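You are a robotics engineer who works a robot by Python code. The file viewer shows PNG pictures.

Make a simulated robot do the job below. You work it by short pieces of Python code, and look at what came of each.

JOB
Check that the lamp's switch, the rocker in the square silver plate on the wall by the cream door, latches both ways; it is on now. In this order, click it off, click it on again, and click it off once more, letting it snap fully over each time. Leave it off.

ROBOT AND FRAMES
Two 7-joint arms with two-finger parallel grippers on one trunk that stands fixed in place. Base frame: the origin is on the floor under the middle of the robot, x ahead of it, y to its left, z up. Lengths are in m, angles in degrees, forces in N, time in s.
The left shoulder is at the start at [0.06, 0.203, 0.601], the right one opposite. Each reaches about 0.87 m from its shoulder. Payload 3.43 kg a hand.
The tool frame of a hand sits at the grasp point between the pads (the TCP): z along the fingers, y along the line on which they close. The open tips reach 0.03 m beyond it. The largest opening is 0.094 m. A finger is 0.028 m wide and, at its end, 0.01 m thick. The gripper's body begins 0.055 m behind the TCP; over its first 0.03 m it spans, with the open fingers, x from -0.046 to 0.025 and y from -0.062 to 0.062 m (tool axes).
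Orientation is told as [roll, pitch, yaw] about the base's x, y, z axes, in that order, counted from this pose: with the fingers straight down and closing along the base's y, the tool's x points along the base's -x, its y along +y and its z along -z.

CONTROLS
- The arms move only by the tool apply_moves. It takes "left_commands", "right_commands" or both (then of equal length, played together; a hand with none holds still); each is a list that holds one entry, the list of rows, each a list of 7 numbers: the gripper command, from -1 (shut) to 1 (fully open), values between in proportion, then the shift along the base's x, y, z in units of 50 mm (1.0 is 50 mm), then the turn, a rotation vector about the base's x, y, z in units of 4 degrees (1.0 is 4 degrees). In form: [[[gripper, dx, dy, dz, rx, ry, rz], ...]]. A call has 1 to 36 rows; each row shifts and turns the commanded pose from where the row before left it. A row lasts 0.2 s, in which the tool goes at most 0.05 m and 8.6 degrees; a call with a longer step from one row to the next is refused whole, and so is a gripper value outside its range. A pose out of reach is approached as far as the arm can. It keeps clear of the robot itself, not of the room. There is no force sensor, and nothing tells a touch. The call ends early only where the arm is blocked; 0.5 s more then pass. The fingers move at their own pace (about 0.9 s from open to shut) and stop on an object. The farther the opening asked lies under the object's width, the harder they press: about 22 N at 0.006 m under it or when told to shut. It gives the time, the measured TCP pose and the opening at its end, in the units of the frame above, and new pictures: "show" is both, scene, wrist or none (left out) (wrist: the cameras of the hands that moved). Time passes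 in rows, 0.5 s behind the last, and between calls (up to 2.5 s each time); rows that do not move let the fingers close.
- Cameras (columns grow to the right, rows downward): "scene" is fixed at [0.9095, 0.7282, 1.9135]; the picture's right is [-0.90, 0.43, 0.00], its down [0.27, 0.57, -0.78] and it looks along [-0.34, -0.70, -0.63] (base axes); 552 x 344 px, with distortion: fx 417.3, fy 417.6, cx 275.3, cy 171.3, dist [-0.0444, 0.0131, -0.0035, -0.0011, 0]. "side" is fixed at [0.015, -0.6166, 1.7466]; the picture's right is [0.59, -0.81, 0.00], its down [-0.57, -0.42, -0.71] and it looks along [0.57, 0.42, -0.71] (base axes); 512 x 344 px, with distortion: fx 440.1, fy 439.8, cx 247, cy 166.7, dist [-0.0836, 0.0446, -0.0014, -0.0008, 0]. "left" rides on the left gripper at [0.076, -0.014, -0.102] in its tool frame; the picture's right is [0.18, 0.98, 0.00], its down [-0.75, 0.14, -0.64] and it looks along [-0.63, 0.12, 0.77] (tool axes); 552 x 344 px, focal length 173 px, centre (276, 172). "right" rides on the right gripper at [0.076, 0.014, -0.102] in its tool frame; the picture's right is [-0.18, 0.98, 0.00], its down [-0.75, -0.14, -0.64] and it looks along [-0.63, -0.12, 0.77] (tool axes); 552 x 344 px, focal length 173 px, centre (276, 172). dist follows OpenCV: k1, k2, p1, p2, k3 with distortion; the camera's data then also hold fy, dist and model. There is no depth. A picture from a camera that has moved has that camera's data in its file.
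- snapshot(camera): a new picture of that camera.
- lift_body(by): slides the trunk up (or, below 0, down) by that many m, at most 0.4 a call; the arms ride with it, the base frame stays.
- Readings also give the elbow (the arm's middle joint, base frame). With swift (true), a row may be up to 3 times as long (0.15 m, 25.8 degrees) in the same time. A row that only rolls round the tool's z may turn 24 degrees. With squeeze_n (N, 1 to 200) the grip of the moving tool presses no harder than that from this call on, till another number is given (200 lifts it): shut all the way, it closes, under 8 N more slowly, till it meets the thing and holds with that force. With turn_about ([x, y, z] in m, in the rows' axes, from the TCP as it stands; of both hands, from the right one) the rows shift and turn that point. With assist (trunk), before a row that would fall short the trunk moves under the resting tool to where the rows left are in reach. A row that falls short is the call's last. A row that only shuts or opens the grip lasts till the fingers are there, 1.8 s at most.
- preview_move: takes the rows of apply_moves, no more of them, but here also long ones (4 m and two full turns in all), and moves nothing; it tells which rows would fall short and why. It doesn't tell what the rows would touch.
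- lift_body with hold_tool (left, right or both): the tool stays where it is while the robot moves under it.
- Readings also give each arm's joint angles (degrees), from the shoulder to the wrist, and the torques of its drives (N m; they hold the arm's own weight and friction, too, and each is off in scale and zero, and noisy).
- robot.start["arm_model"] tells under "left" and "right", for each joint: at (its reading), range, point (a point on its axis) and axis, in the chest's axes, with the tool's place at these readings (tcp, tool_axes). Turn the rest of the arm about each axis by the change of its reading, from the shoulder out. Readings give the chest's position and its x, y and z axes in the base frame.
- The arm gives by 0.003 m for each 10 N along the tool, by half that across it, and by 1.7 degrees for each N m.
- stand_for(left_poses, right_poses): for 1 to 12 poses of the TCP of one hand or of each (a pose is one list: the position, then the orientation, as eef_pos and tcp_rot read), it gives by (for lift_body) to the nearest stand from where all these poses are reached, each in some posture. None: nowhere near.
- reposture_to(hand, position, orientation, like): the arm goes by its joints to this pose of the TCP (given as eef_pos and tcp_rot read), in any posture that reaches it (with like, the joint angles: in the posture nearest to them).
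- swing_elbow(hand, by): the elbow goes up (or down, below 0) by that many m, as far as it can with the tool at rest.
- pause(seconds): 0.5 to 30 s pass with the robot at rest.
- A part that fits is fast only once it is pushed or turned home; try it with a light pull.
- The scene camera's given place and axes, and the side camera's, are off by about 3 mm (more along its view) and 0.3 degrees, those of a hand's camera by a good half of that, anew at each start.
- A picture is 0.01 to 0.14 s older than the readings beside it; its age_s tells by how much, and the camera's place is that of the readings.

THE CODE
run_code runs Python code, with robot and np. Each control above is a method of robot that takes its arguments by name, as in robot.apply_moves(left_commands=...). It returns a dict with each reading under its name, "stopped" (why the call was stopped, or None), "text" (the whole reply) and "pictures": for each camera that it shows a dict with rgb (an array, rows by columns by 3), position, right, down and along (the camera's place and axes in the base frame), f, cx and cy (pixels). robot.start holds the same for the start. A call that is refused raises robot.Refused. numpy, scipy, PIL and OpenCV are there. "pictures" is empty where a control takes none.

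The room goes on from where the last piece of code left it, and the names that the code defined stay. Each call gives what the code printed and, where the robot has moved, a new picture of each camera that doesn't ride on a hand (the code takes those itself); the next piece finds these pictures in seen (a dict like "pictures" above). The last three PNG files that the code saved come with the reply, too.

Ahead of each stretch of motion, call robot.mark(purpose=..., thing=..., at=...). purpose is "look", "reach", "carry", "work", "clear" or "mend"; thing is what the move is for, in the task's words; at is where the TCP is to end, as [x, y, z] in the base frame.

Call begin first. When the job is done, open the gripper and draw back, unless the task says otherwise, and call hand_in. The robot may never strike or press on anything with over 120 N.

Request:
begin()

```text
The code runs in /workdir/runs/start0.
time: 0.0
left_eef_pos: [0.4243, 0.2022, 0.885]
left_tcp_rot: [0.0, 0.0, 0.0]
left_width: 0.0939
left_joint angles: [-31.0, 12.8, -8.4, 58.9, -18.4, 115.2, 15.7]
left_joint torques: [-3.23, -7.55, 3.03, -4.35, -0.05, 0.1, -0.02]
left_elbow: [0.1567, 0.2638, 0.925]
right_eef_pos: [0.4247, -0.2025, 0.8561]
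right_tcp_rot: [0.1, 0.2, 0.0]
right_width: 0.0941
right_joint angles: [-22.0, 9.7, 2.1, 68.0, -19.8, 109.6, 18.6]
right_joint torques: [-3.0, -7.99, 2.05, -6.53, 0.15, 0.03, -0.08]
right_elbow: [0.1456, -0.2823, 0.9246]
trunk travel left (down, up): [-0.156, 0.094]
chest position: [0.0009, -0.0, 0.6]
chest axes: [[1.0, 0.0, -0.002], [0.0, 1.0, 0.0001], [0.002, -0.0001, 1.0]]
at 0 s; pictures: scene, side
```

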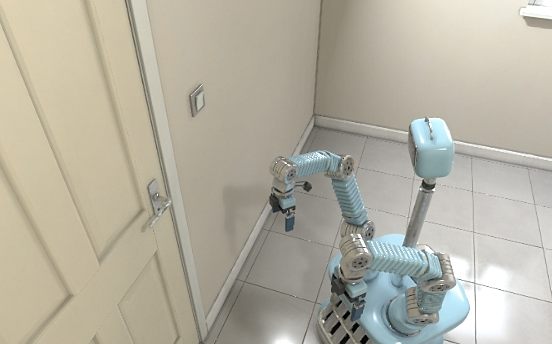

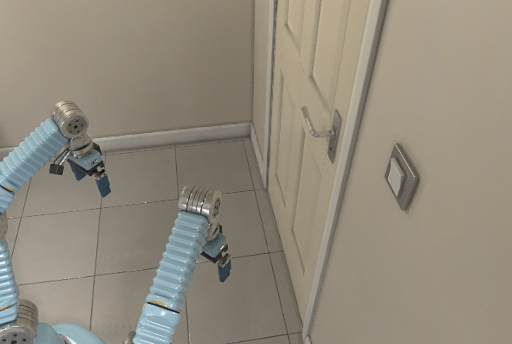

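```python
import numpy as np, cv2
from PIL import Image
print(robot.start.keys())
P=robot.start['pictures']
for k,v in P.items():
    print(k,{a:b for a,b in v.items() if a!='rgb'})
def crop(img,x0,y0,x1,y1,s,name):
    im=Image.fromarray(img[y0:y1,x0:x1]).resize(((x1-x0)*s,(y1-y0)*s),Image.BICUBIC); im.save(name)
crop(P['scene']['rgb'],170,70,230,130,14,'a.png')
crop(P['side']['rgb'],365,135,445,215,11,'b.png')
print(robot.start['arm_model'])
```

```text
dict_keys(['stopped', 'text', 'time', 'left_eef_pos', 'left_tcp_rot', 'left_width', 'left_joint angles', 'left_joint torques', 'left_elbow', 'right_eef_pos', 'right_tcp_rot', 'right_width', 'right_joint angles', 'right_joint torques', 'right_elbow', 'trunk travel left (down, up)', 'chest position', 'chest axes', 'pictures', 'arm_model'])
scene {'position': array([0.9095, 0.7282, 1.9135]), 'right': array([-0.9009,  0.434 ,  0.    ]), 'down': array([ 0.2735,  0.5677, -0.7765]), 'along': array([-0.337 , -0.6996, -0.6301]), 'f': 417.3, 'cx': 275.3, 'cy': 171.3, 'fy': 417.6, 'dist': array([-0.0444,  0.0131, -0.0035, -0.0011,  0.    ]), 'model': 'radial', 'age_s': 0.072}
right {'position': array([ 0.3484, -0.1869,  0.9597]), 'right': array([0.1846, 0.9828, 0.001 ]), 'down': array([ 0.7533, -0.1422,  0.6422]), 'along': array([ 0.6313, -0.1179, -0.7666]), 'f': 173.2, 'cx': 276.0, 'cy': 172.0, 'age_s': 0.018}
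left {'position': array([0.3476, 0.1875, 0.9879]), 'right': array([-1.838e-01,  9.829e-01,  9.000e-04]), 'down': array([0.7549, 0.1405, 0.6405]), 'along': array([ 0.6295,  0.1184, -0.7679]), 'f': 173.2, 'cx': 276.0, 'cy': 172.0, 'age_s': 0.014}
side {'position': array([ 0.015 , -0.6166,  1.7466]), 'right': array([ 0.5883, -0.8086,  0.    ]), 'down': array([-0.5712, -0.4156, -0.7079]), 'along': array([ 0.5724,  0.4165, -0.7063]), 'f': 440.1, 'cx': 247.0, 'cy': 166.7, 'fy': 439.8, 'dist': array([-0.0836,  0.0446, -0.0014, -0.0008,  0.    ]), 'model': 'radial', 'age_s': 0.099}
{'left': {'at': [-30.99, 12.76, -8.4, 58.91, -18.43, 115.18, 15.73], 'range': [[-129.0, 129.0], [-84.0, 118.0], [-147.0, 147.0], [2.0, 147.0], [-164.0, 164.0], [-115.0, 115.0], [-172.0, 172.0]], 'point': [[0.0591, 0.1473, -0.1509], [0.0588, 0.2029, 0.0012], [0.0781, 0.2263, 0.0996], [0.1561, 0.2655, 0.3263], [0.2331, 0.2558, 0.4011], [0.4205, 0.2029, 0.4933], [0.4207, 0.2029, 0.4233]], 'axis': [[-0.0018, 0.343, 0.9394], [0.5154, 0.8053, -0.293], [-0.1875, -0.2277, -0.9555], [0.3877, 0.8767, -0.2849], [-0.8697, 0.2454, -0.4283], [0.2712, 0.9625, 0.0008], [-0.0032, 0.0001, 1.0]], 'slides': [False, False, False, False, False, False, False], 'tcp': [0.4211, 0.2029, 0.2883], 'tool_axes': [[-1.0, 0.0, -0.0032], [0.0, 1.0, -0.0001], [0.0032, -0.0001, -1.0]]}, 'right': {'at': [-22.02, 9.75, 2.06, 67.95, -19.8, 109.6, 18.56], 'range': [[-129.0, 129.0], [-84.0, 118.0], [-147.0, 147.0], [2.0, 147.0], [-164.0, 164.0], [-115.0, 115.0], [-172.0, 172.0]], 'point': [[0.0591, -0.1473, -0.1509], [0.0588, -0.2028, 0.0012], [0.0748, -0.2314, 0.0988], [0.1449, -0.2824, 0.3258], [0.2283, -0.2674, 0.3924], [0.4205, -0.2028, 0.4652], [0.4207, -0.2028, 0.3952]], 'axis': [[0.0018, 0.3428, -0.9394], [-0.3755, 0.8709, 0.3171], [0.1551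, -0.2783, 0.9479], [-0.408, 0.8558, 0.318], [0.8921, 0.2998, 0.338], [-0.3182, 0.948, -0.0009], [0.0029, 0.0001, -1.0]], 'slides': [False, False, False, False, False, False, False], 'tcp': [0.421, -0.2028, 0.2602], 'tool_axes': [[-1.0, 0.0, -0.0029], [0.0, 1.0, 0.0], [0.0029, 0.0001, -1.0]]}}
at 0 s; pictures: a.png, b.png
```

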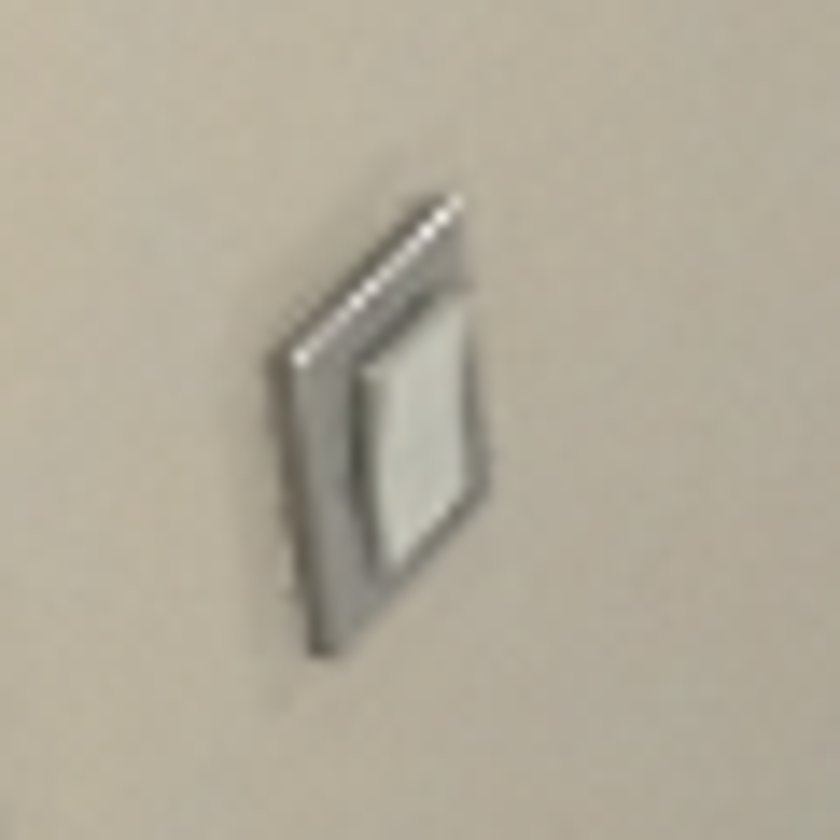

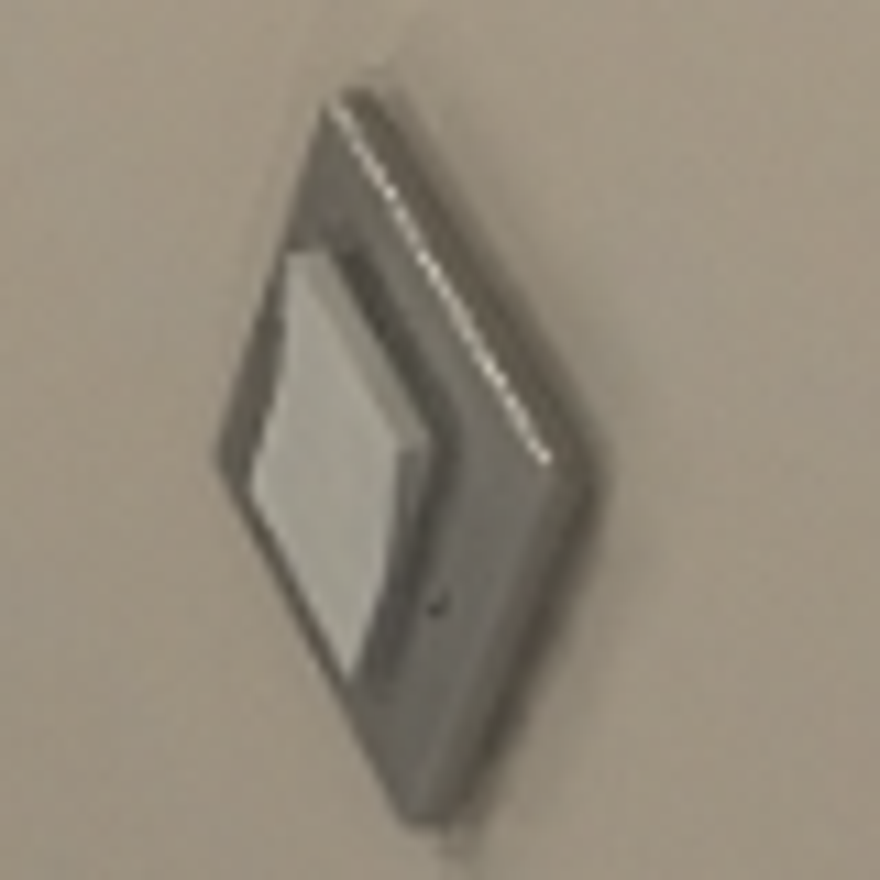

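```python
def ray(cam,u,v):
    fx=cam['f']; fy=cam.get('fy',fx)
    K=np.array([[fx,0,cam['cx']],[0,fy,cam['cy']],[0,0,1.]])
    d=np.array(cam.get('dist',np.zeros(5)),float)
    x,y=cv2.undistortPoints(np.array([[[u,v]]],float),K,d)[0,0]
    r=x*np.array(cam['right'])+y*np.array(cam['down'])+np.array(cam['along'])
    return np.array(cam['position']),r/np.linalg.norm(r)
def proj(cam,p):
    fx=cam['f']; fy=cam.get('fy',fx)
    K=np.array([[fx,0,cam['cx']],[0,fy,cam['cy']],[0,0,1.]])
    d=np.array(cam.get('dist',np.zeros(5)),float)
    R=np.array([cam['right'],cam['down'],cam['along']])
    q=(np.atleast_2d(p)-cam['position'])@R.T
    return cv2.projectPoints(q,np.zeros(3),np.zeros(3),K,d)[0][:,0]
def tri(*rays):
    A=np.zeros((3,3));b=np.zeros(3)
    for o,r in rays:
        M=np.eye(3)-np.outer(r,r);A+=M;b+=M@o
    p=np.linalg.solve(A,b)
    return p,[np.linalg.norm(np.cross(p-o,r)) for o,r in rays]
def sc(u,v): return ray(P['scene'],170+u/14-.5,70+v/14-.5)
def sd(u,v): return ray(P['side'],365+u/11-.5,135+v/11-.5)
pts={'pT+':((297,357),(335,100)),'pT-':((460,200),(550,465)),'pB+':((330,655),(217,465)),'pB-':((490,485),(415,825)),
'rT+':((372,372),(288,255)),'rT-':((465,295),(400,450)),'rB+':((393,570),(250,490)),'rB-':((468,478),(350,682))}
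for k,(a,b) in pts.items():
    p,e=tri(sc(*a),sd(*b));print(k,p.round(4),np.round(e,4))
avg={}
for c in ['scene','side']:
    ims=[]
    for i in range(8):
        s=robot.snapshot(camera=c)
        ims.append(s['pictures'][c]['rgb'].astype(float))
    avg[c]=np.mean(ims,0).round().astype(np.uint8)
crop(avg['scene'],170,70,230,130,14,'a.png')
crop(avg['side'],365,135,445,215,11,'b.png')
Image.fromarray(np.vstack([P['left']['rgb'],P['right']['rgb']])).resize((1104,1376)).save('c.png')
print(s['time'] if 'time' in s else s.keys())
```

```text
pT+ [ 0.6269 -0.4939  1.2408] [0.0038 0.0038]
pT- [ 0.5682 -0.5516  1.2418] [0.0035 0.0035]
pB+ [ 0.6276 -0.4945  1.1582] [0.0054 0.0054]
pB- [ 0.5681 -0.553   1.161 ] [0.0044 0.0044]
rT+ [ 0.6064 -0.4997  1.2277] [0.0059 0.0059]
rT- [ 0.5747 -0.5301  1.2272] [0.0044 0.0044]
rB+ [ 0.6082 -0.5039  1.1731] [0.0039 0.0039]
rB- [ 0.5779 -0.5348  1.1745] [0.0049 0.0049]
dict_keys(['stopped', 'text', 'taken', 'pictures'])
at 0 s; pictures: a.png, b.png, c.png
```

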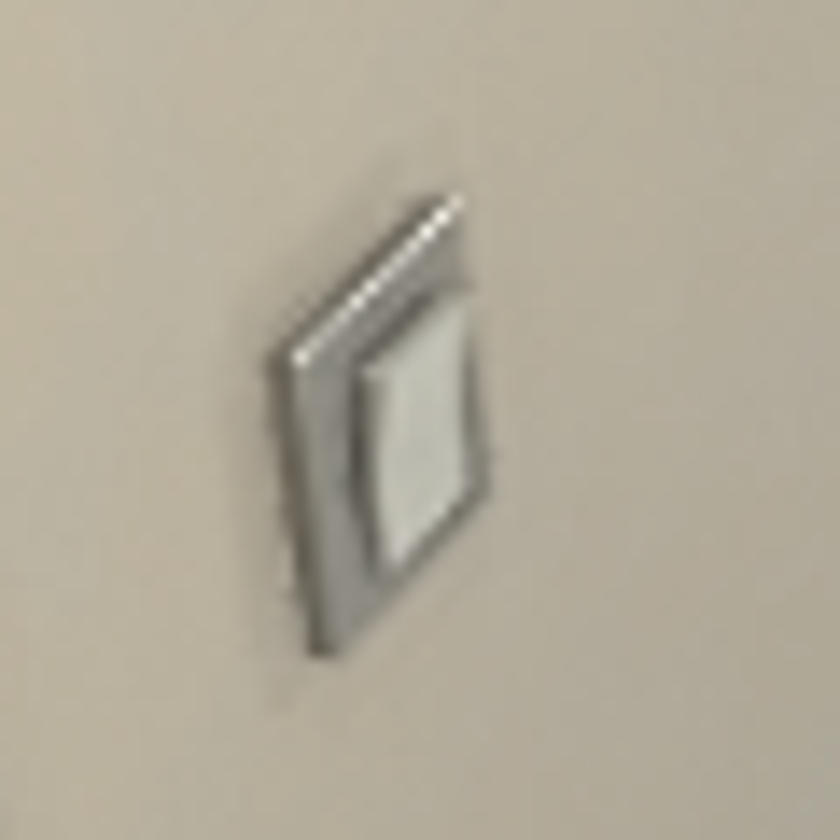

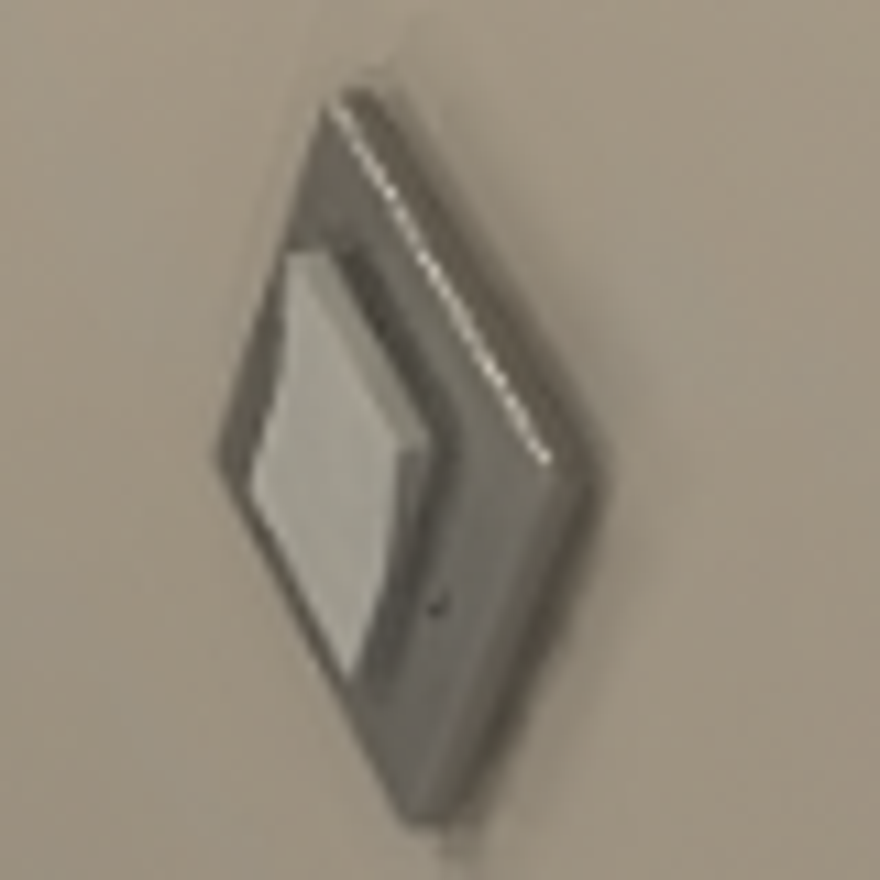

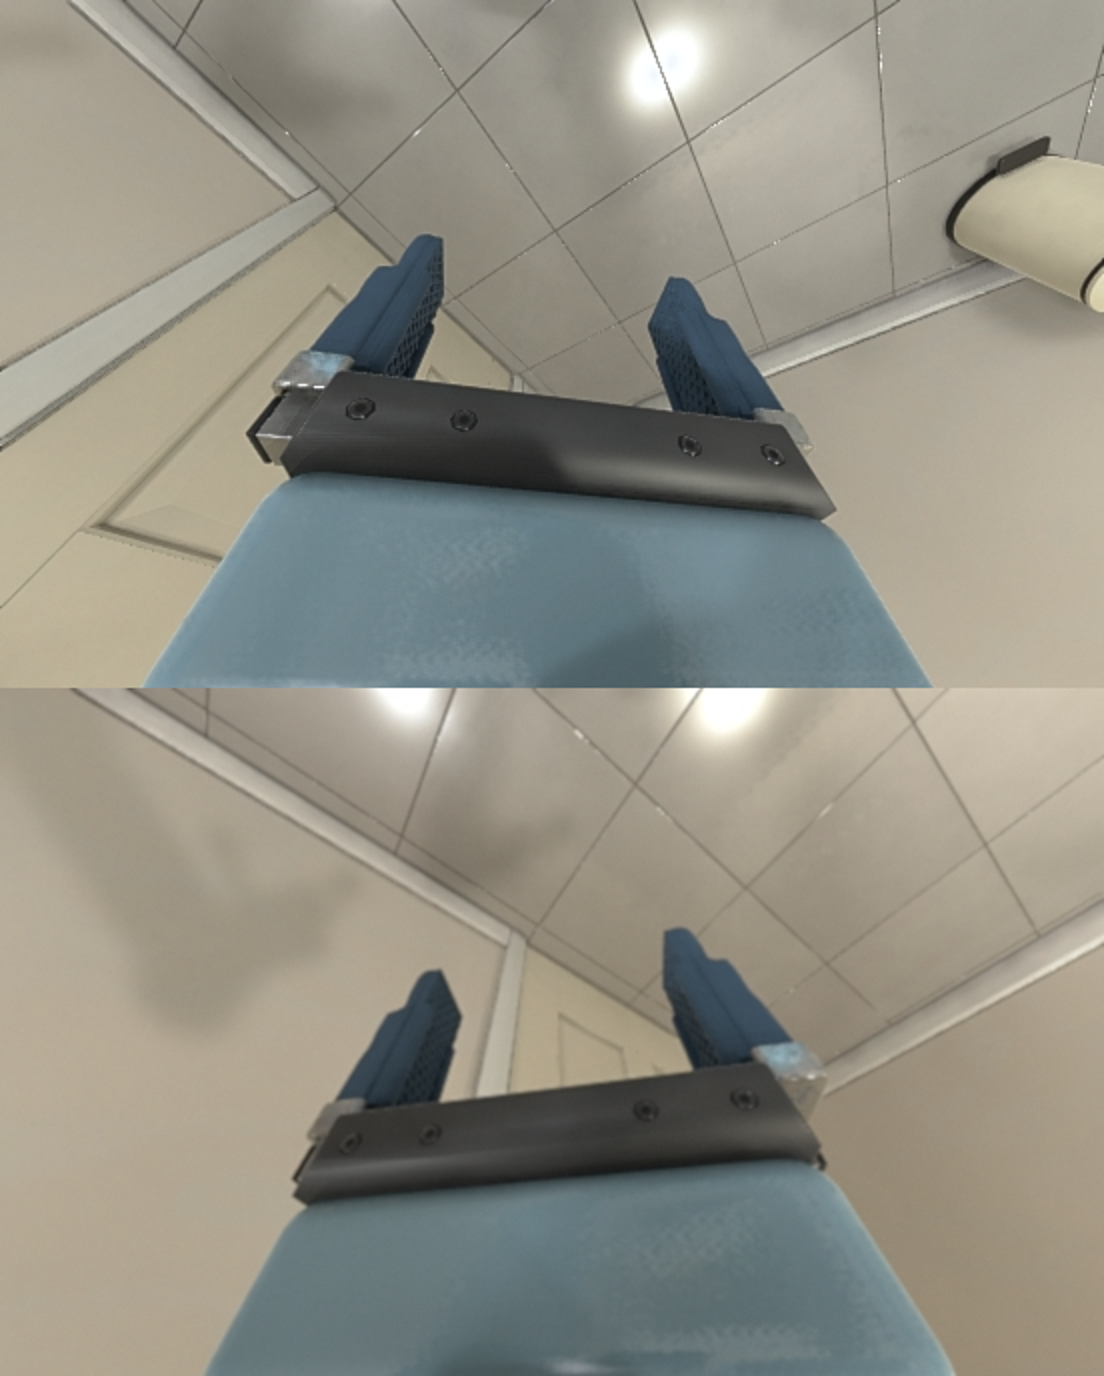

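```python
crop(avg['side'],180,180,260,290,8,'a.png')
crop(avg['scene'],255,160,325,245,10,'b.png')
crop(avg['scene'],180,100,340,344,4,'c.png')
from scipy.spatial.transform import Rotation as Rot
R0=np.diag([-1.,1,-1])
def rpy2R(r): return Rot.from_euler('xyz',r,degrees=True).as_matrix()@R0
def R2rpy(R): return Rot.from_matrix(R@R0.T).as_euler('xyz',degrees=True)
n=np.array([-0.70,0.714,0]);n/=np.linalg.norm(n); t=np.cross([0,0,1],-n); Z=np.array([0,0,1.])
C=np.array([0.598,-0.523,1.200])
def mkR(up,roll,yaw=0):
    d=Rot.from_rotvec(np.radians(yaw)*Z).apply(-n)
    z=d*np.cos(np.radians(up))+Z*np.sin(np.radians(up))
    y=np.cross(Z,d); x=np.cross(y,z)
    return np.array([x,y,z]).T@Rot.from_euler('z',roll,degrees=True).as_matrix()
for up in [0,10,20,30]:
  for roll in [0,90,-90]:
    R=mkR(up,roll)
    poses=[list(C+Z*dz+n*dn-0.03*R[:,2])+list(R2rpy(R)) for dz,dn in [(0.02,0),(-0.02,0),(0,0.08)]]
    r=robot.stand_for(right_poses=poses)
    print(up,roll,R2rpy(R).round(1),r['text'] if r else r)
```

```text
solution.py:74: UserWarning: Gimbal lock detected. Setting third angle to zero since it is not possible to uniquely determine all angles.
0 0 [-45.6 -90.    0. ] by: None
0 90 [  90.     0.  -135.6] by: None
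0 -90 [-90.    0.   44.4] by: None
10 0 [180.  -80.  134.4] by: None
10 90 [ 100.    -0.  -135.6] by: None
10 -90 [-100.     0.    44.4] by: None
20 0 [180.  -70.  134.4] by: None
20 90 [ 110.    -0.  -135.6] by: None
20 -90 [-110.    -0.    44.4] by: None
30 0 [180.  -60.  134.4] by: None
30 90 [ 120.    -0.  -135.6] by: None
30 -90 [-120.    -0.    44.4] by: None
at 0 s; pictures: scene, side, a.png, b.png, c.png
```

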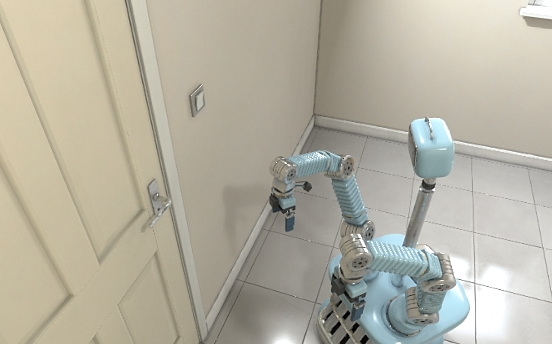

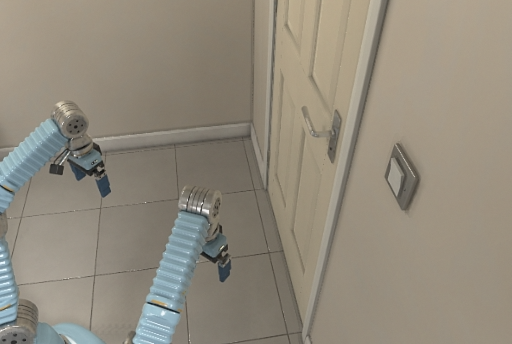

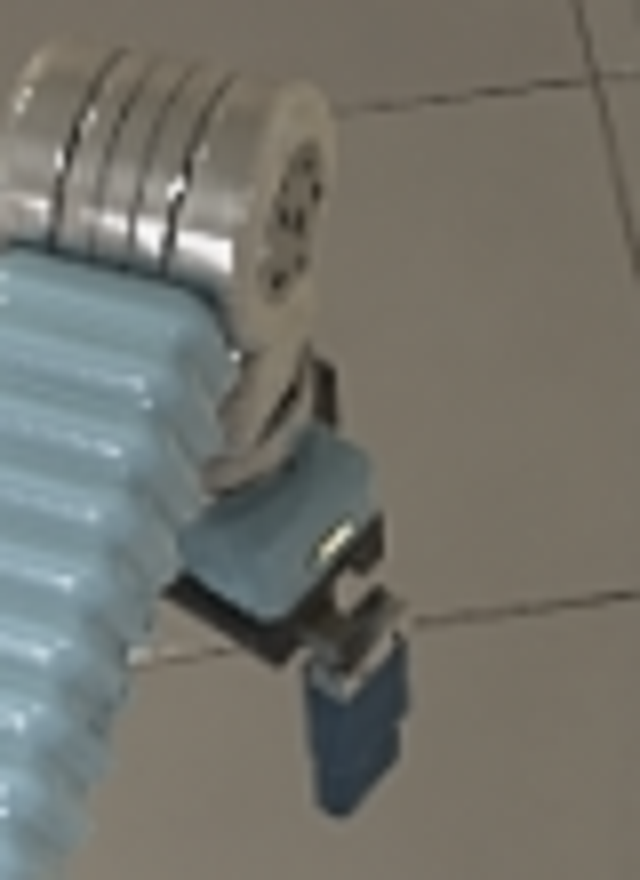

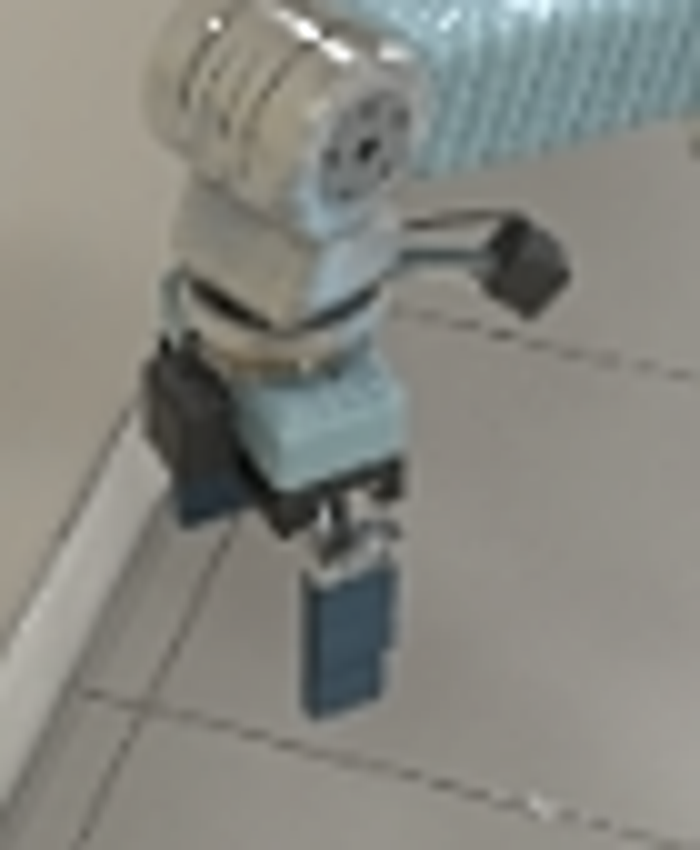

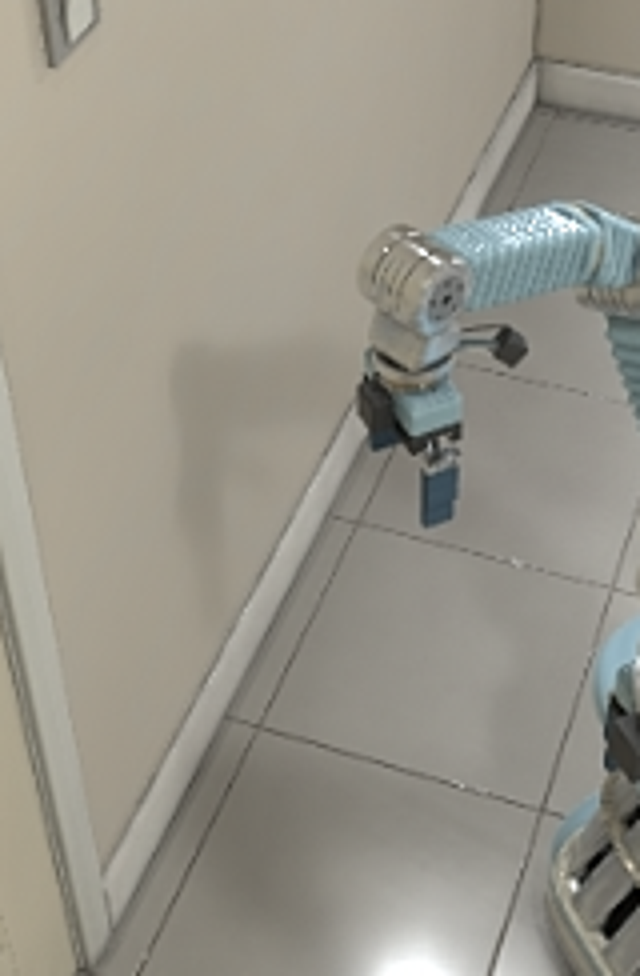

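```python
from scipy.optimize import least_squares
AM=robot.start['arm_model']['right']
q0=np.array(AM['at']);PT=np.array(AM['point']);AX=np.array(AM['axis']);AX/=np.linalg.norm(AX,axis=1)[:,None]
lo,hi=np.array(AM['range']).T
TA=np.array(AM['tool_axes']).T
ch=np.array(robot.start['chest position']);CA=np.array(robot.start['chest axes']).T
def fk(q,lift=0,full=False):
    R=np.eye(3);p=np.zeros(3);pts=[]
    for i in range(7):
        pts.append(R@PT[i]+p)
        Ri=Rot.from_rotvec(AX[i]*np.radians(q[i]-q0[i])).as_matrix()
        p=p+R@(PT[i]-Ri@PT[i]);R=R@Ri
    o=ch+[0,0,lift]
    out=(CA@(R@np.array(AM['tcp'])+p)+o, CA@R@TA)
    return out+(np.array([CA@a+o for a in pts]),) if full else out
print(fk(q0))
def ik(p,R,lift,qi):
    def f(q):
        a,B=fk(q,lift)
        return np.r_[(a-p)*100,Rot.from_matrix(B@R.T).as_rotvec()*20,(q-qi)*0.0005]
    s=least_squares(f,np.clip(qi,lo+1,hi-1),bounds=(lo,hi))
    return s.x,np.linalg.norm(s.fun[:6])
for up in [0,10,20,30,40]:
    R=mkR(up,0);p=C+Z*0.018+n*0.003-0.03*R[:,2]
    for lift in [0,0.05,0.09]:
        q,e=ik(p,R,lift,q0);print(up,lift,q.round(0),round(e,3))
R=mkR(30,0);p=C+n*0.05-0.03*R[:,2]
print(robot.stand_for(right_poses=[list(p)+list(R2rpy(R))]))
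print(robot.stand_for(right_poses=[robot.start['right_eef_pos']+robot.start['right_tcp_rot']]) if isinstance(robot.start['right_eef_pos'],list) else type(robot.start['right_eef_pos']))
```

```text
(array([ 0.4224204 , -0.20282602,  0.85933772]), array([[-1.00000580e+00,  0.00000000e+00,  9.00000000e-04],
       [ 2.90000000e-07,  1.00000000e+00,  2.00000000e-04],
       [-9.00000000e-04,  1.00000000e-04, -1.00000579e+00]]))
0 0 [ -9.  26.  -7.  13. -63.  46.  22.] 5.518
0 0.05 [ -8.  27.  -6.  13. -63.  50.  23.] 2.319
0 0.09 [-13.  25. -21.  21. -54.  49.  28.] 0.0
10 0 [ -8.  27.  -6.  13. -68.  39.  27.] 3.212
10 0.05 [-12.  27. -24.  17. -55.  41.  30.] 0.0
10 0.09 [-14.  14. -16.  48. -88.  37.  58.] 0.0
20 0 [ -7.  29. -13.  13. -69.  32.  34.] 1.171
20 0.05 [ -12.   16.  -16.   44. -100.   31.   69.] 0.0
20 0.09 [  -6.   10.   -7.   60. -118.   36.   86.] 0.0
30 0 [-13.  25. -34.  27. -88.  21.  69.] 0.001
30 0.05 [  -1.   14.   -2.   54. -134.   34.   97.] 0.0
30 0.09 [   2.   10.   -2.   66. -143.   39.  109.] 0.0
40 0 [   1.   21.   -3.   37. -145.   28.  105.] 0.0
40 0.05 [   5.   15.    0.   57. -157.   39.  119.] 0.0
40 0.09 [   5.   12.   -2.   68. -161.   46.  127.] 0.0
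{'stopped': None, 'text': 'by: 0.0', 'by': 0.0, 'pictures': {}}
{'stopped': None, 'text': 'by: 0.0', 'by': 0.0, 'pictures': {}}
at 0 s; pictures: scene, side
```

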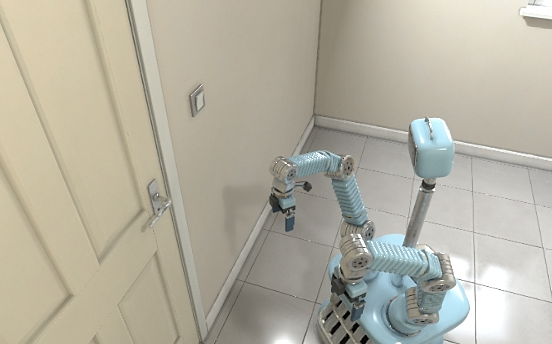

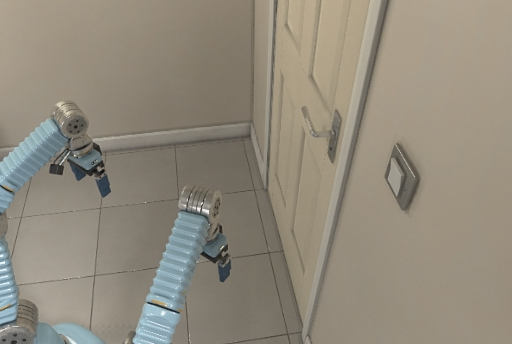

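```python
import warnings;warnings.filterwarnings('ignore')
for up in [10,20,30]:
  for roll in [0,90,-90]:
    R=mkR(up,roll)
    out=[]
    for dz,dn in [(0.018,0.003),(-0.018,0.003),(0.018,0.02),(0,0.08)]:
        out.append(robot.stand_for(right_poses=[[float(a) for a in list(C+Z*dz+n*dn-0.03*R[:,2])+list(R2rpy(R))]])['by'])
    print(up,roll,out)
def rows_to(p0,Ra,p1,Rb,g,N):
    dp=(p1-p0)/N/0.05; dr=np.degrees(Rot.from_matrix(Rb@Ra.T).as_rotvec())/N/4
    return [[float(g)]+[float(a) for a in np.r_[dp,dr]] for i in range(N)]
p0=np.array(robot.start['right_eef_pos']);Ra=rpy2R(robot.start['right_tcp_rot'])
for roll in [0,90,-90]:
    R=mkR(20,roll)
    rows=rows_to(p0,Ra,C+n*0.08-0.03*R[:,2],R,-1,24)
    print(roll,np.degrees(Rot.from_matrix(R@Ra.T).magnitude()),robot.preview_move(right_commands=[rows])['text'])
```

```text
10 0 [None, None, None, None]
10 90 [None, None, None, None]
10 -90 [None, None, None, None]
20 0 [None, None, None, 0.0]
20 90 [None, None, None, 0.0]
20 -90 [None, None, None, 0.0]
30 0 [None, None, None, 0.0]
30 90 [None, None, None, 0.0]
30 -90 [None, None, None, 0.0]
0 116.3634535629428 every row is in reach
90 155.07279270113128 every row is in reach
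-90 116.01720483106578 every row is in reach
at 0 s; pictures: scene, side
```

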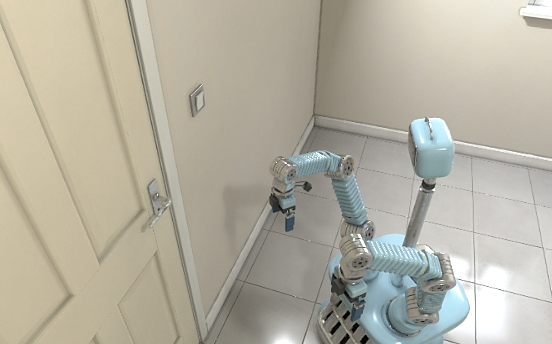

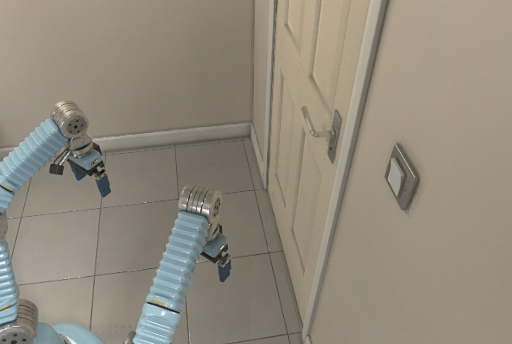

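```python
for up in [10,15,20,25,30]:
  for roll in [0,-90]:
    R=mkR(up,roll)
    pa=C+n*0.08+Z*0.018-0.03*R[:,2]
    rows=rows_to(p0,Ra,pa,R,-1,20)+rows_to(pa,R,pa-n*0.08,R,-1,4)
    print(up,roll,robot.preview_move(right_commands=[rows])['text'])
R=mkR(20,-90);print(R.round(2))
for up in [15,20]:
 for roll in [0,-90,90]:
  R=mkR(up,roll);q=q0.copy()
  pa=C+n*0.08+Z*0.018-0.03*R[:,2]
  rv=Rot.from_matrix(R@Ra.T).as_rotvec()
  for s in np.linspace(0,1,11):
    q,e=ik(p0+Z*.08+(pa-p0-Z*.08)*s,Rot.from_rotvec(rv*s).as_matrix()@Ra,0.08,q)
  q2,e2=ik(pa-n*0.08,R,0.08,q)
  print(up,roll,q.round(0),round(e,3),q2.round(0),round(e2,3))
```

```text
10 0 right hand would fall short: row 20, 21, 22, 23, 24 (row 20: the arm is stretched; short by 0.009 m and 2.0 degrees; the last pose is in reach with the trunk moved by 0.05 m; with assist the robot looks for a place from which the rows are in reach)
10 -90 right hand would fall short: row 20, 21, 22, 23, 24 (row 20: the arm is stretched; short by 0.009 m and 2.0 degrees; the last pose is in reach with the trunk moved by 0.05 m; with assist the robot looks for a place from which the rows are in reach)
15 0 right hand would fall short: row 22, 23, 24 (row 22: the arm is stretched; short by 0.018 m and 0.0 degrees; the last pose is in reach with the trunk moved by 0.05 m; with assist the robot looks for a place from which the rows are in reach)
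15 -90 right hand would fall short: row 22, 23, 24 (row 22: the arm is stretched; short by 0.018 m and 0.0 degrees; the last pose is in reach with the trunk moved by 0.05 m; with assist the robot looks for a place from which the rows are in reach)
20 0 right hand would fall short: row 23, 24 (row 23: the arm is stretched; short by 0.009 m and 0.0 degrees; the last pose is in reach with the trunk moved by 0.05 m; with assist the robot looks for a place from which the rows are in reach)
20 -90 right hand would fall short: row 23, 24 (row 23: the arm is stretched; short by 0.009 m and 0.0 degrees; the last pose is in reach with the trunk moved by 0.05 m; with assist the robot looks for a place from which the rows are in reach)
25 0 right hand would fall short: row 24 (row 24: the arm is stretched; short by 0.011 m and 0.0 degrees; the last pose is in reach with the trunk moved by 0.05 m; with assist the robot looks for a place from which the rows are in reach)
25 -90 right hand would fall short: row 24 (row 24: the arm is stretched; short by 0.011 m and 0.0 degrees; the last pose is in reach with the trunk moved by 0.05 m; with assist the robot looks for a place from which the rows are in reach)
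30 0 every row is in reach
30 -90 every row is in reach
[[-0.71  0.24  0.66]
 [-0.7  -0.24 -0.67]
 [-0.   -0.94  0.34]]
15 0 [ -16.    1.   -5.   69. -111.   48.   73.] 0.0 [  -7.   13.   -6.   50. -101.   36.   67.] 0.0
15 -90 [ -21.    1.   -9.   69. -111.   47.  -17.] 0.0 [ -10.   13.  -11.   50. -100.   35.  -23.] 0.0
15 90 [   2.    1.   15.   69. -112.   48.  163.] 0.0 [   7.   13.   13.   50. -107.   39.  156.] 0.0
20 0 [ -15.    0.   -5.   74. -121.   46.   83.] 0.0 [  -6.   12.   -8.   56. -115.   34.   82.] 0.0
20 -90 [ -20.    0.  -10.   74. -121.   46.   -7.] 0.0 [ -10.   12.  -14.   56. -114.   33.   -8.] 0.0
20 90 [  71.    2.   83.   74. -123.   48.  172.] 0.003 [  43.   21.   73.   56. -136.   49.  157.] 0.0
at 0 s; pictures: scene, side
```

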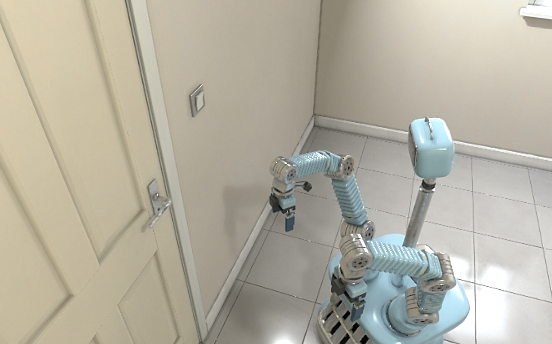

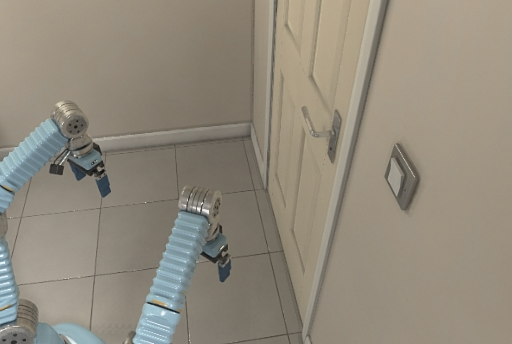

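```python
def onz(r,z): o,d=r;return o+d*(z-o[2])/d[2]
a=[onz(ray(P['scene'],180+u/4-.5,100+v/4-.5),0) for u,v in [(258,728),(350,527),(545,110)]]
b=[onz(ray(P['scene'],180+u/4-.5,100+v/4-.5),0) for u,v in [(138,972),(258,728),(350,535),(556,112)]]
for L in (a,b):
    d=L[0]-L[-1];print(np.round(L,3),np.degrees(np.arctan2(d[1],d[0])))
def prof(N,k=3):
    v=np.array([min(1,(i+.7)/k,(N-i-.3)/k) for i in range(N)]);return v/v.sum()
def seg(p0,Ra,p1,Rb,g,N,k=3):
    dp=(np.array(p1)-p0)/0.05; dr=np.degrees(Rot.from_matrix(Rb@Ra.T).as_rotvec())/4
    return [[float(g)]+[float(a) for a in np.r_[dp,dr]*w] for w in prof(N,k)]
RW=mkR(15,-90)
pa=C+n*0.065+Z*0.022-0.03*RW[:,2]
robot.mark(purpose='reach',thing="lamp's switch",at=[float(x) for x in pa])
r=robot.lift_body(by=0.08);print(r['text'])
p0=np.array(r['right_eef_pos']);Ra=rpy2R(r['right_tcp_rot'])
rows=seg(p0,Ra,pa,RW,-1,18)
pv=robot.preview_move(right_commands=[rows+seg(pa,RW,pa-n*0.07,RW,-1,4)])['text'];print(pv)
if 'every row is in reach' in pv:
    r=robot.apply_moves(right_commands=[rows],show='wrist');print(r['text'])
    W=r['pictures']['right'];Image.fromarray(W['rgb']).resize((1104,688),Image.BICUBIC).save('a.png')
    print(pa,R2rpy(RW))
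```

```text
[[ 0.46  -0.603  0.   ]
 [ 0.188 -0.888  0.   ]
 [-0.674 -1.779  0.   ]] 46.0513412841442
[[ 0.729 -0.333  0.   ]
 [ 0.46  -0.603  0.   ]
 [ 0.195 -0.873  0.   ]
 [-0.691 -1.762  0.   ]] 45.18221662855703
time: 1.6
left_eef_pos: [0.4247, 0.2031, 0.9643]
left_tcp_rot: [0.0, 0.1, 0.0]
left_width: 0.0939
left_joint angles: [-31.2, 12.7, -8.8, 59.1, -18.3, 115.1, 15.7]
left_joint torques: [-3.54, -7.1, 3.06, -4.79, -0.07, 0.15, -0.01]
left_elbow: [0.1552, 0.266, 1.0069]
right_eef_pos: [0.4234, -0.2033, 0.9364]
right_tcp_rot: [0.1, 0.2, 0.0]
right_width: 0.0941
right_joint angles: [-21.8, 9.7, 2.2, 68.2, -19.8, 109.5, 18.6]
right_joint torques: [-3.36, -7.89, 2.18, -6.69, 0.13, 0.12, -0.1]
right_elbow: [0.1458, -0.283, 1.0045]
trunk travel left (down, up): [-0.236, 0.014]
chest position: [0.0019, -0.0007, 0.6804]
chest axes: [[1.0, 0.0, -0.002], [0.0, 1.0, 0.0001], [0.002, -0.0001, 1.0]]
every row is in reach
time: 6.4
left_eef_pos: [0.4245, 0.2028, 0.9648]
left_tcp_rot: [0.0, 0.1, 0.0]
left_width: 0.0939
left_joint angles: [-31.3, 12.8, -8.8, 59.0, -18.3, 115.2, 15.7]
left_joint torques: [-3.35, -7.49, 3.03, -4.57, -0.05, 0.1, 0.0]
left_elbow: [0.1552, 0.266, 1.0069]
right_eef_pos: [0.5334, -0.4566, 1.2151]
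right_tcp_rot: [-105.0, 0.4, 44.7]
right_width: 0.0001
right_joint angles: [-18.4, 3.4, -9.0, 64.6, -108.2, 44.2, -19.3]
right_joint torques: [-3.17, -5.84, 2.44, -7.1, -0.54, -0.35, -0.15]
right_elbow: [0.1166, -0.3093, 1.0029]
right joints allow a turn about the tool's z of: [190.0, -150.0]
trunk travel left (down, up): [-0.236, 0.014]
chest position: [0.0018, -0.0009, 0.6804]
chest axes: [[1.0, 0.0, -0.0019], [0.0, 1.0, 0.0004], [0.0019, -0.0004, 1.0]]
[ 0.53220885 -0.45589302  1.21423543] [-1.05000000e+02 -1.27222187e-14  4.44327336e+01]
at 6 s; pictures: scene, side, a.png
```

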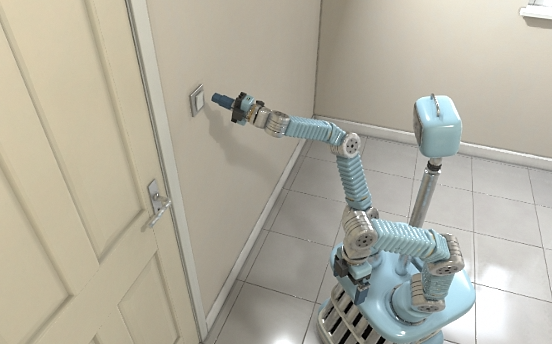

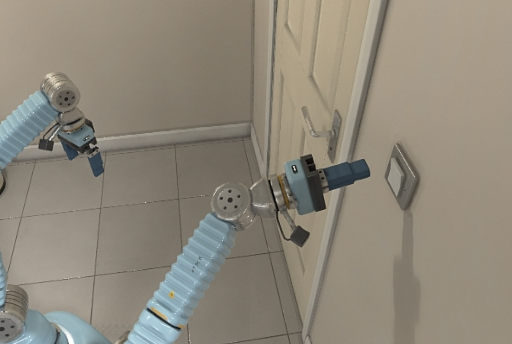

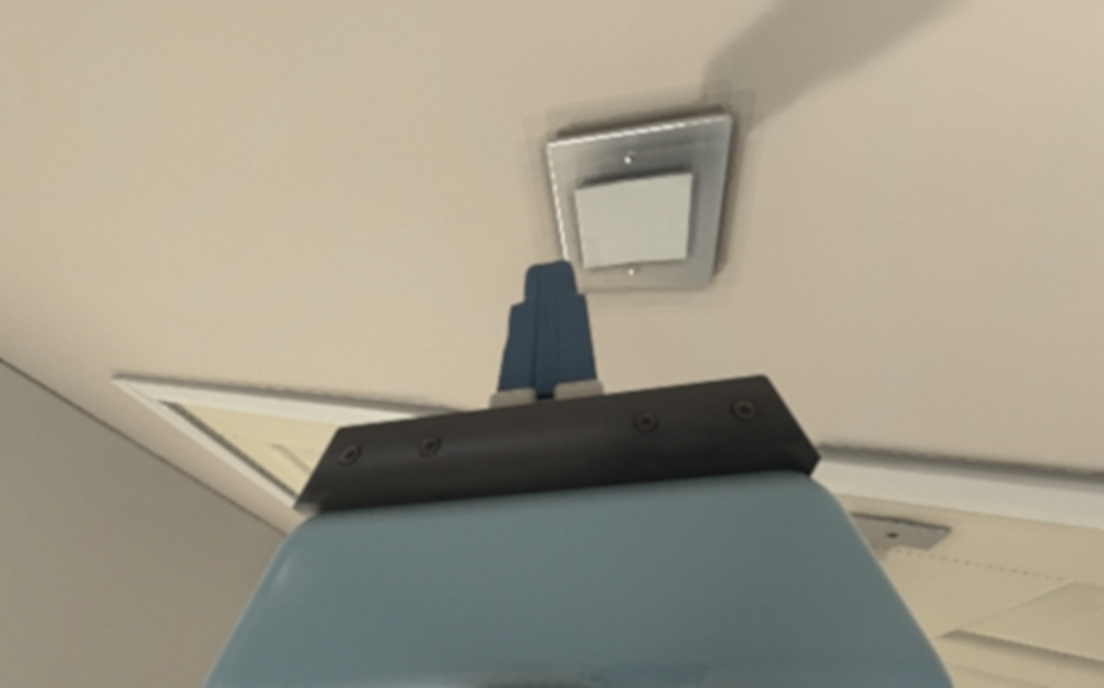

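```python
def avgshot(c,N=5):
    S=[robot.snapshot(camera=c)['pictures'][c] for i in range(N)]
    d=dict(S[-1]);d['rgb']=np.mean([s['rgb'].astype(float) for s in S],0).round().astype(np.uint8);return d
W1=avgshot('right');S1=avgshot('scene');D1=avgshot('side')
print({k:v for k,v in W1.items() if k!='rgb'})
crop(W1['rgb'],250,40,380,170,8,'a.png')
crop(S1['rgb'],180,75,250,125,16,'b.png')
crop(D1['rgb'],320,135,430,215,10,'c.png')
pe=np.array(r['right_eef_pos']);Re=rpy2R(r['right_tcp_rot'])
tips=np.array([pe+Re@[x,y,0.03] for x in (.014,-.014) for y in (.01,-.01)])
print((proj(W1,tips)+.5-[250,40])*8,(proj(S1,tips)+.5-[180,75])*16,(proj(D1,tips)+.5-[320,135])*10,sep='\n')
```

```text
{'position': array([ 0.4122, -0.4428,  1.1753]), 'right': array([ 0.3059, -0.0517, -0.9506]), 'down': array([ 0.0706,  0.997 , -0.0315]), 'along': array([ 0.9494, -0.0575,  0.3086]), 'f': 173.2, 'cx': 276.0, 'cy': 172.0, 'age_s': 0.031}
[[281.5163288  689.39648592]
 [ 90.62326463 723.59360022]
 [319.63144326 914.39219662]
 [149.14512864 941.51162452]]
[[587.56445535 383.47011425]
 [601.43153059 306.30350061]
 [528.91872764 446.81228785]
 [542.40740308 369.12218025]]
[[519.14478996 448.54131771]
 [512.55637148 370.82113305]
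 [462.97370811 332.73061062]
 [455.38162285 254.79764245]]
at 6 s; pictures: a.png, b.png, c.png
```

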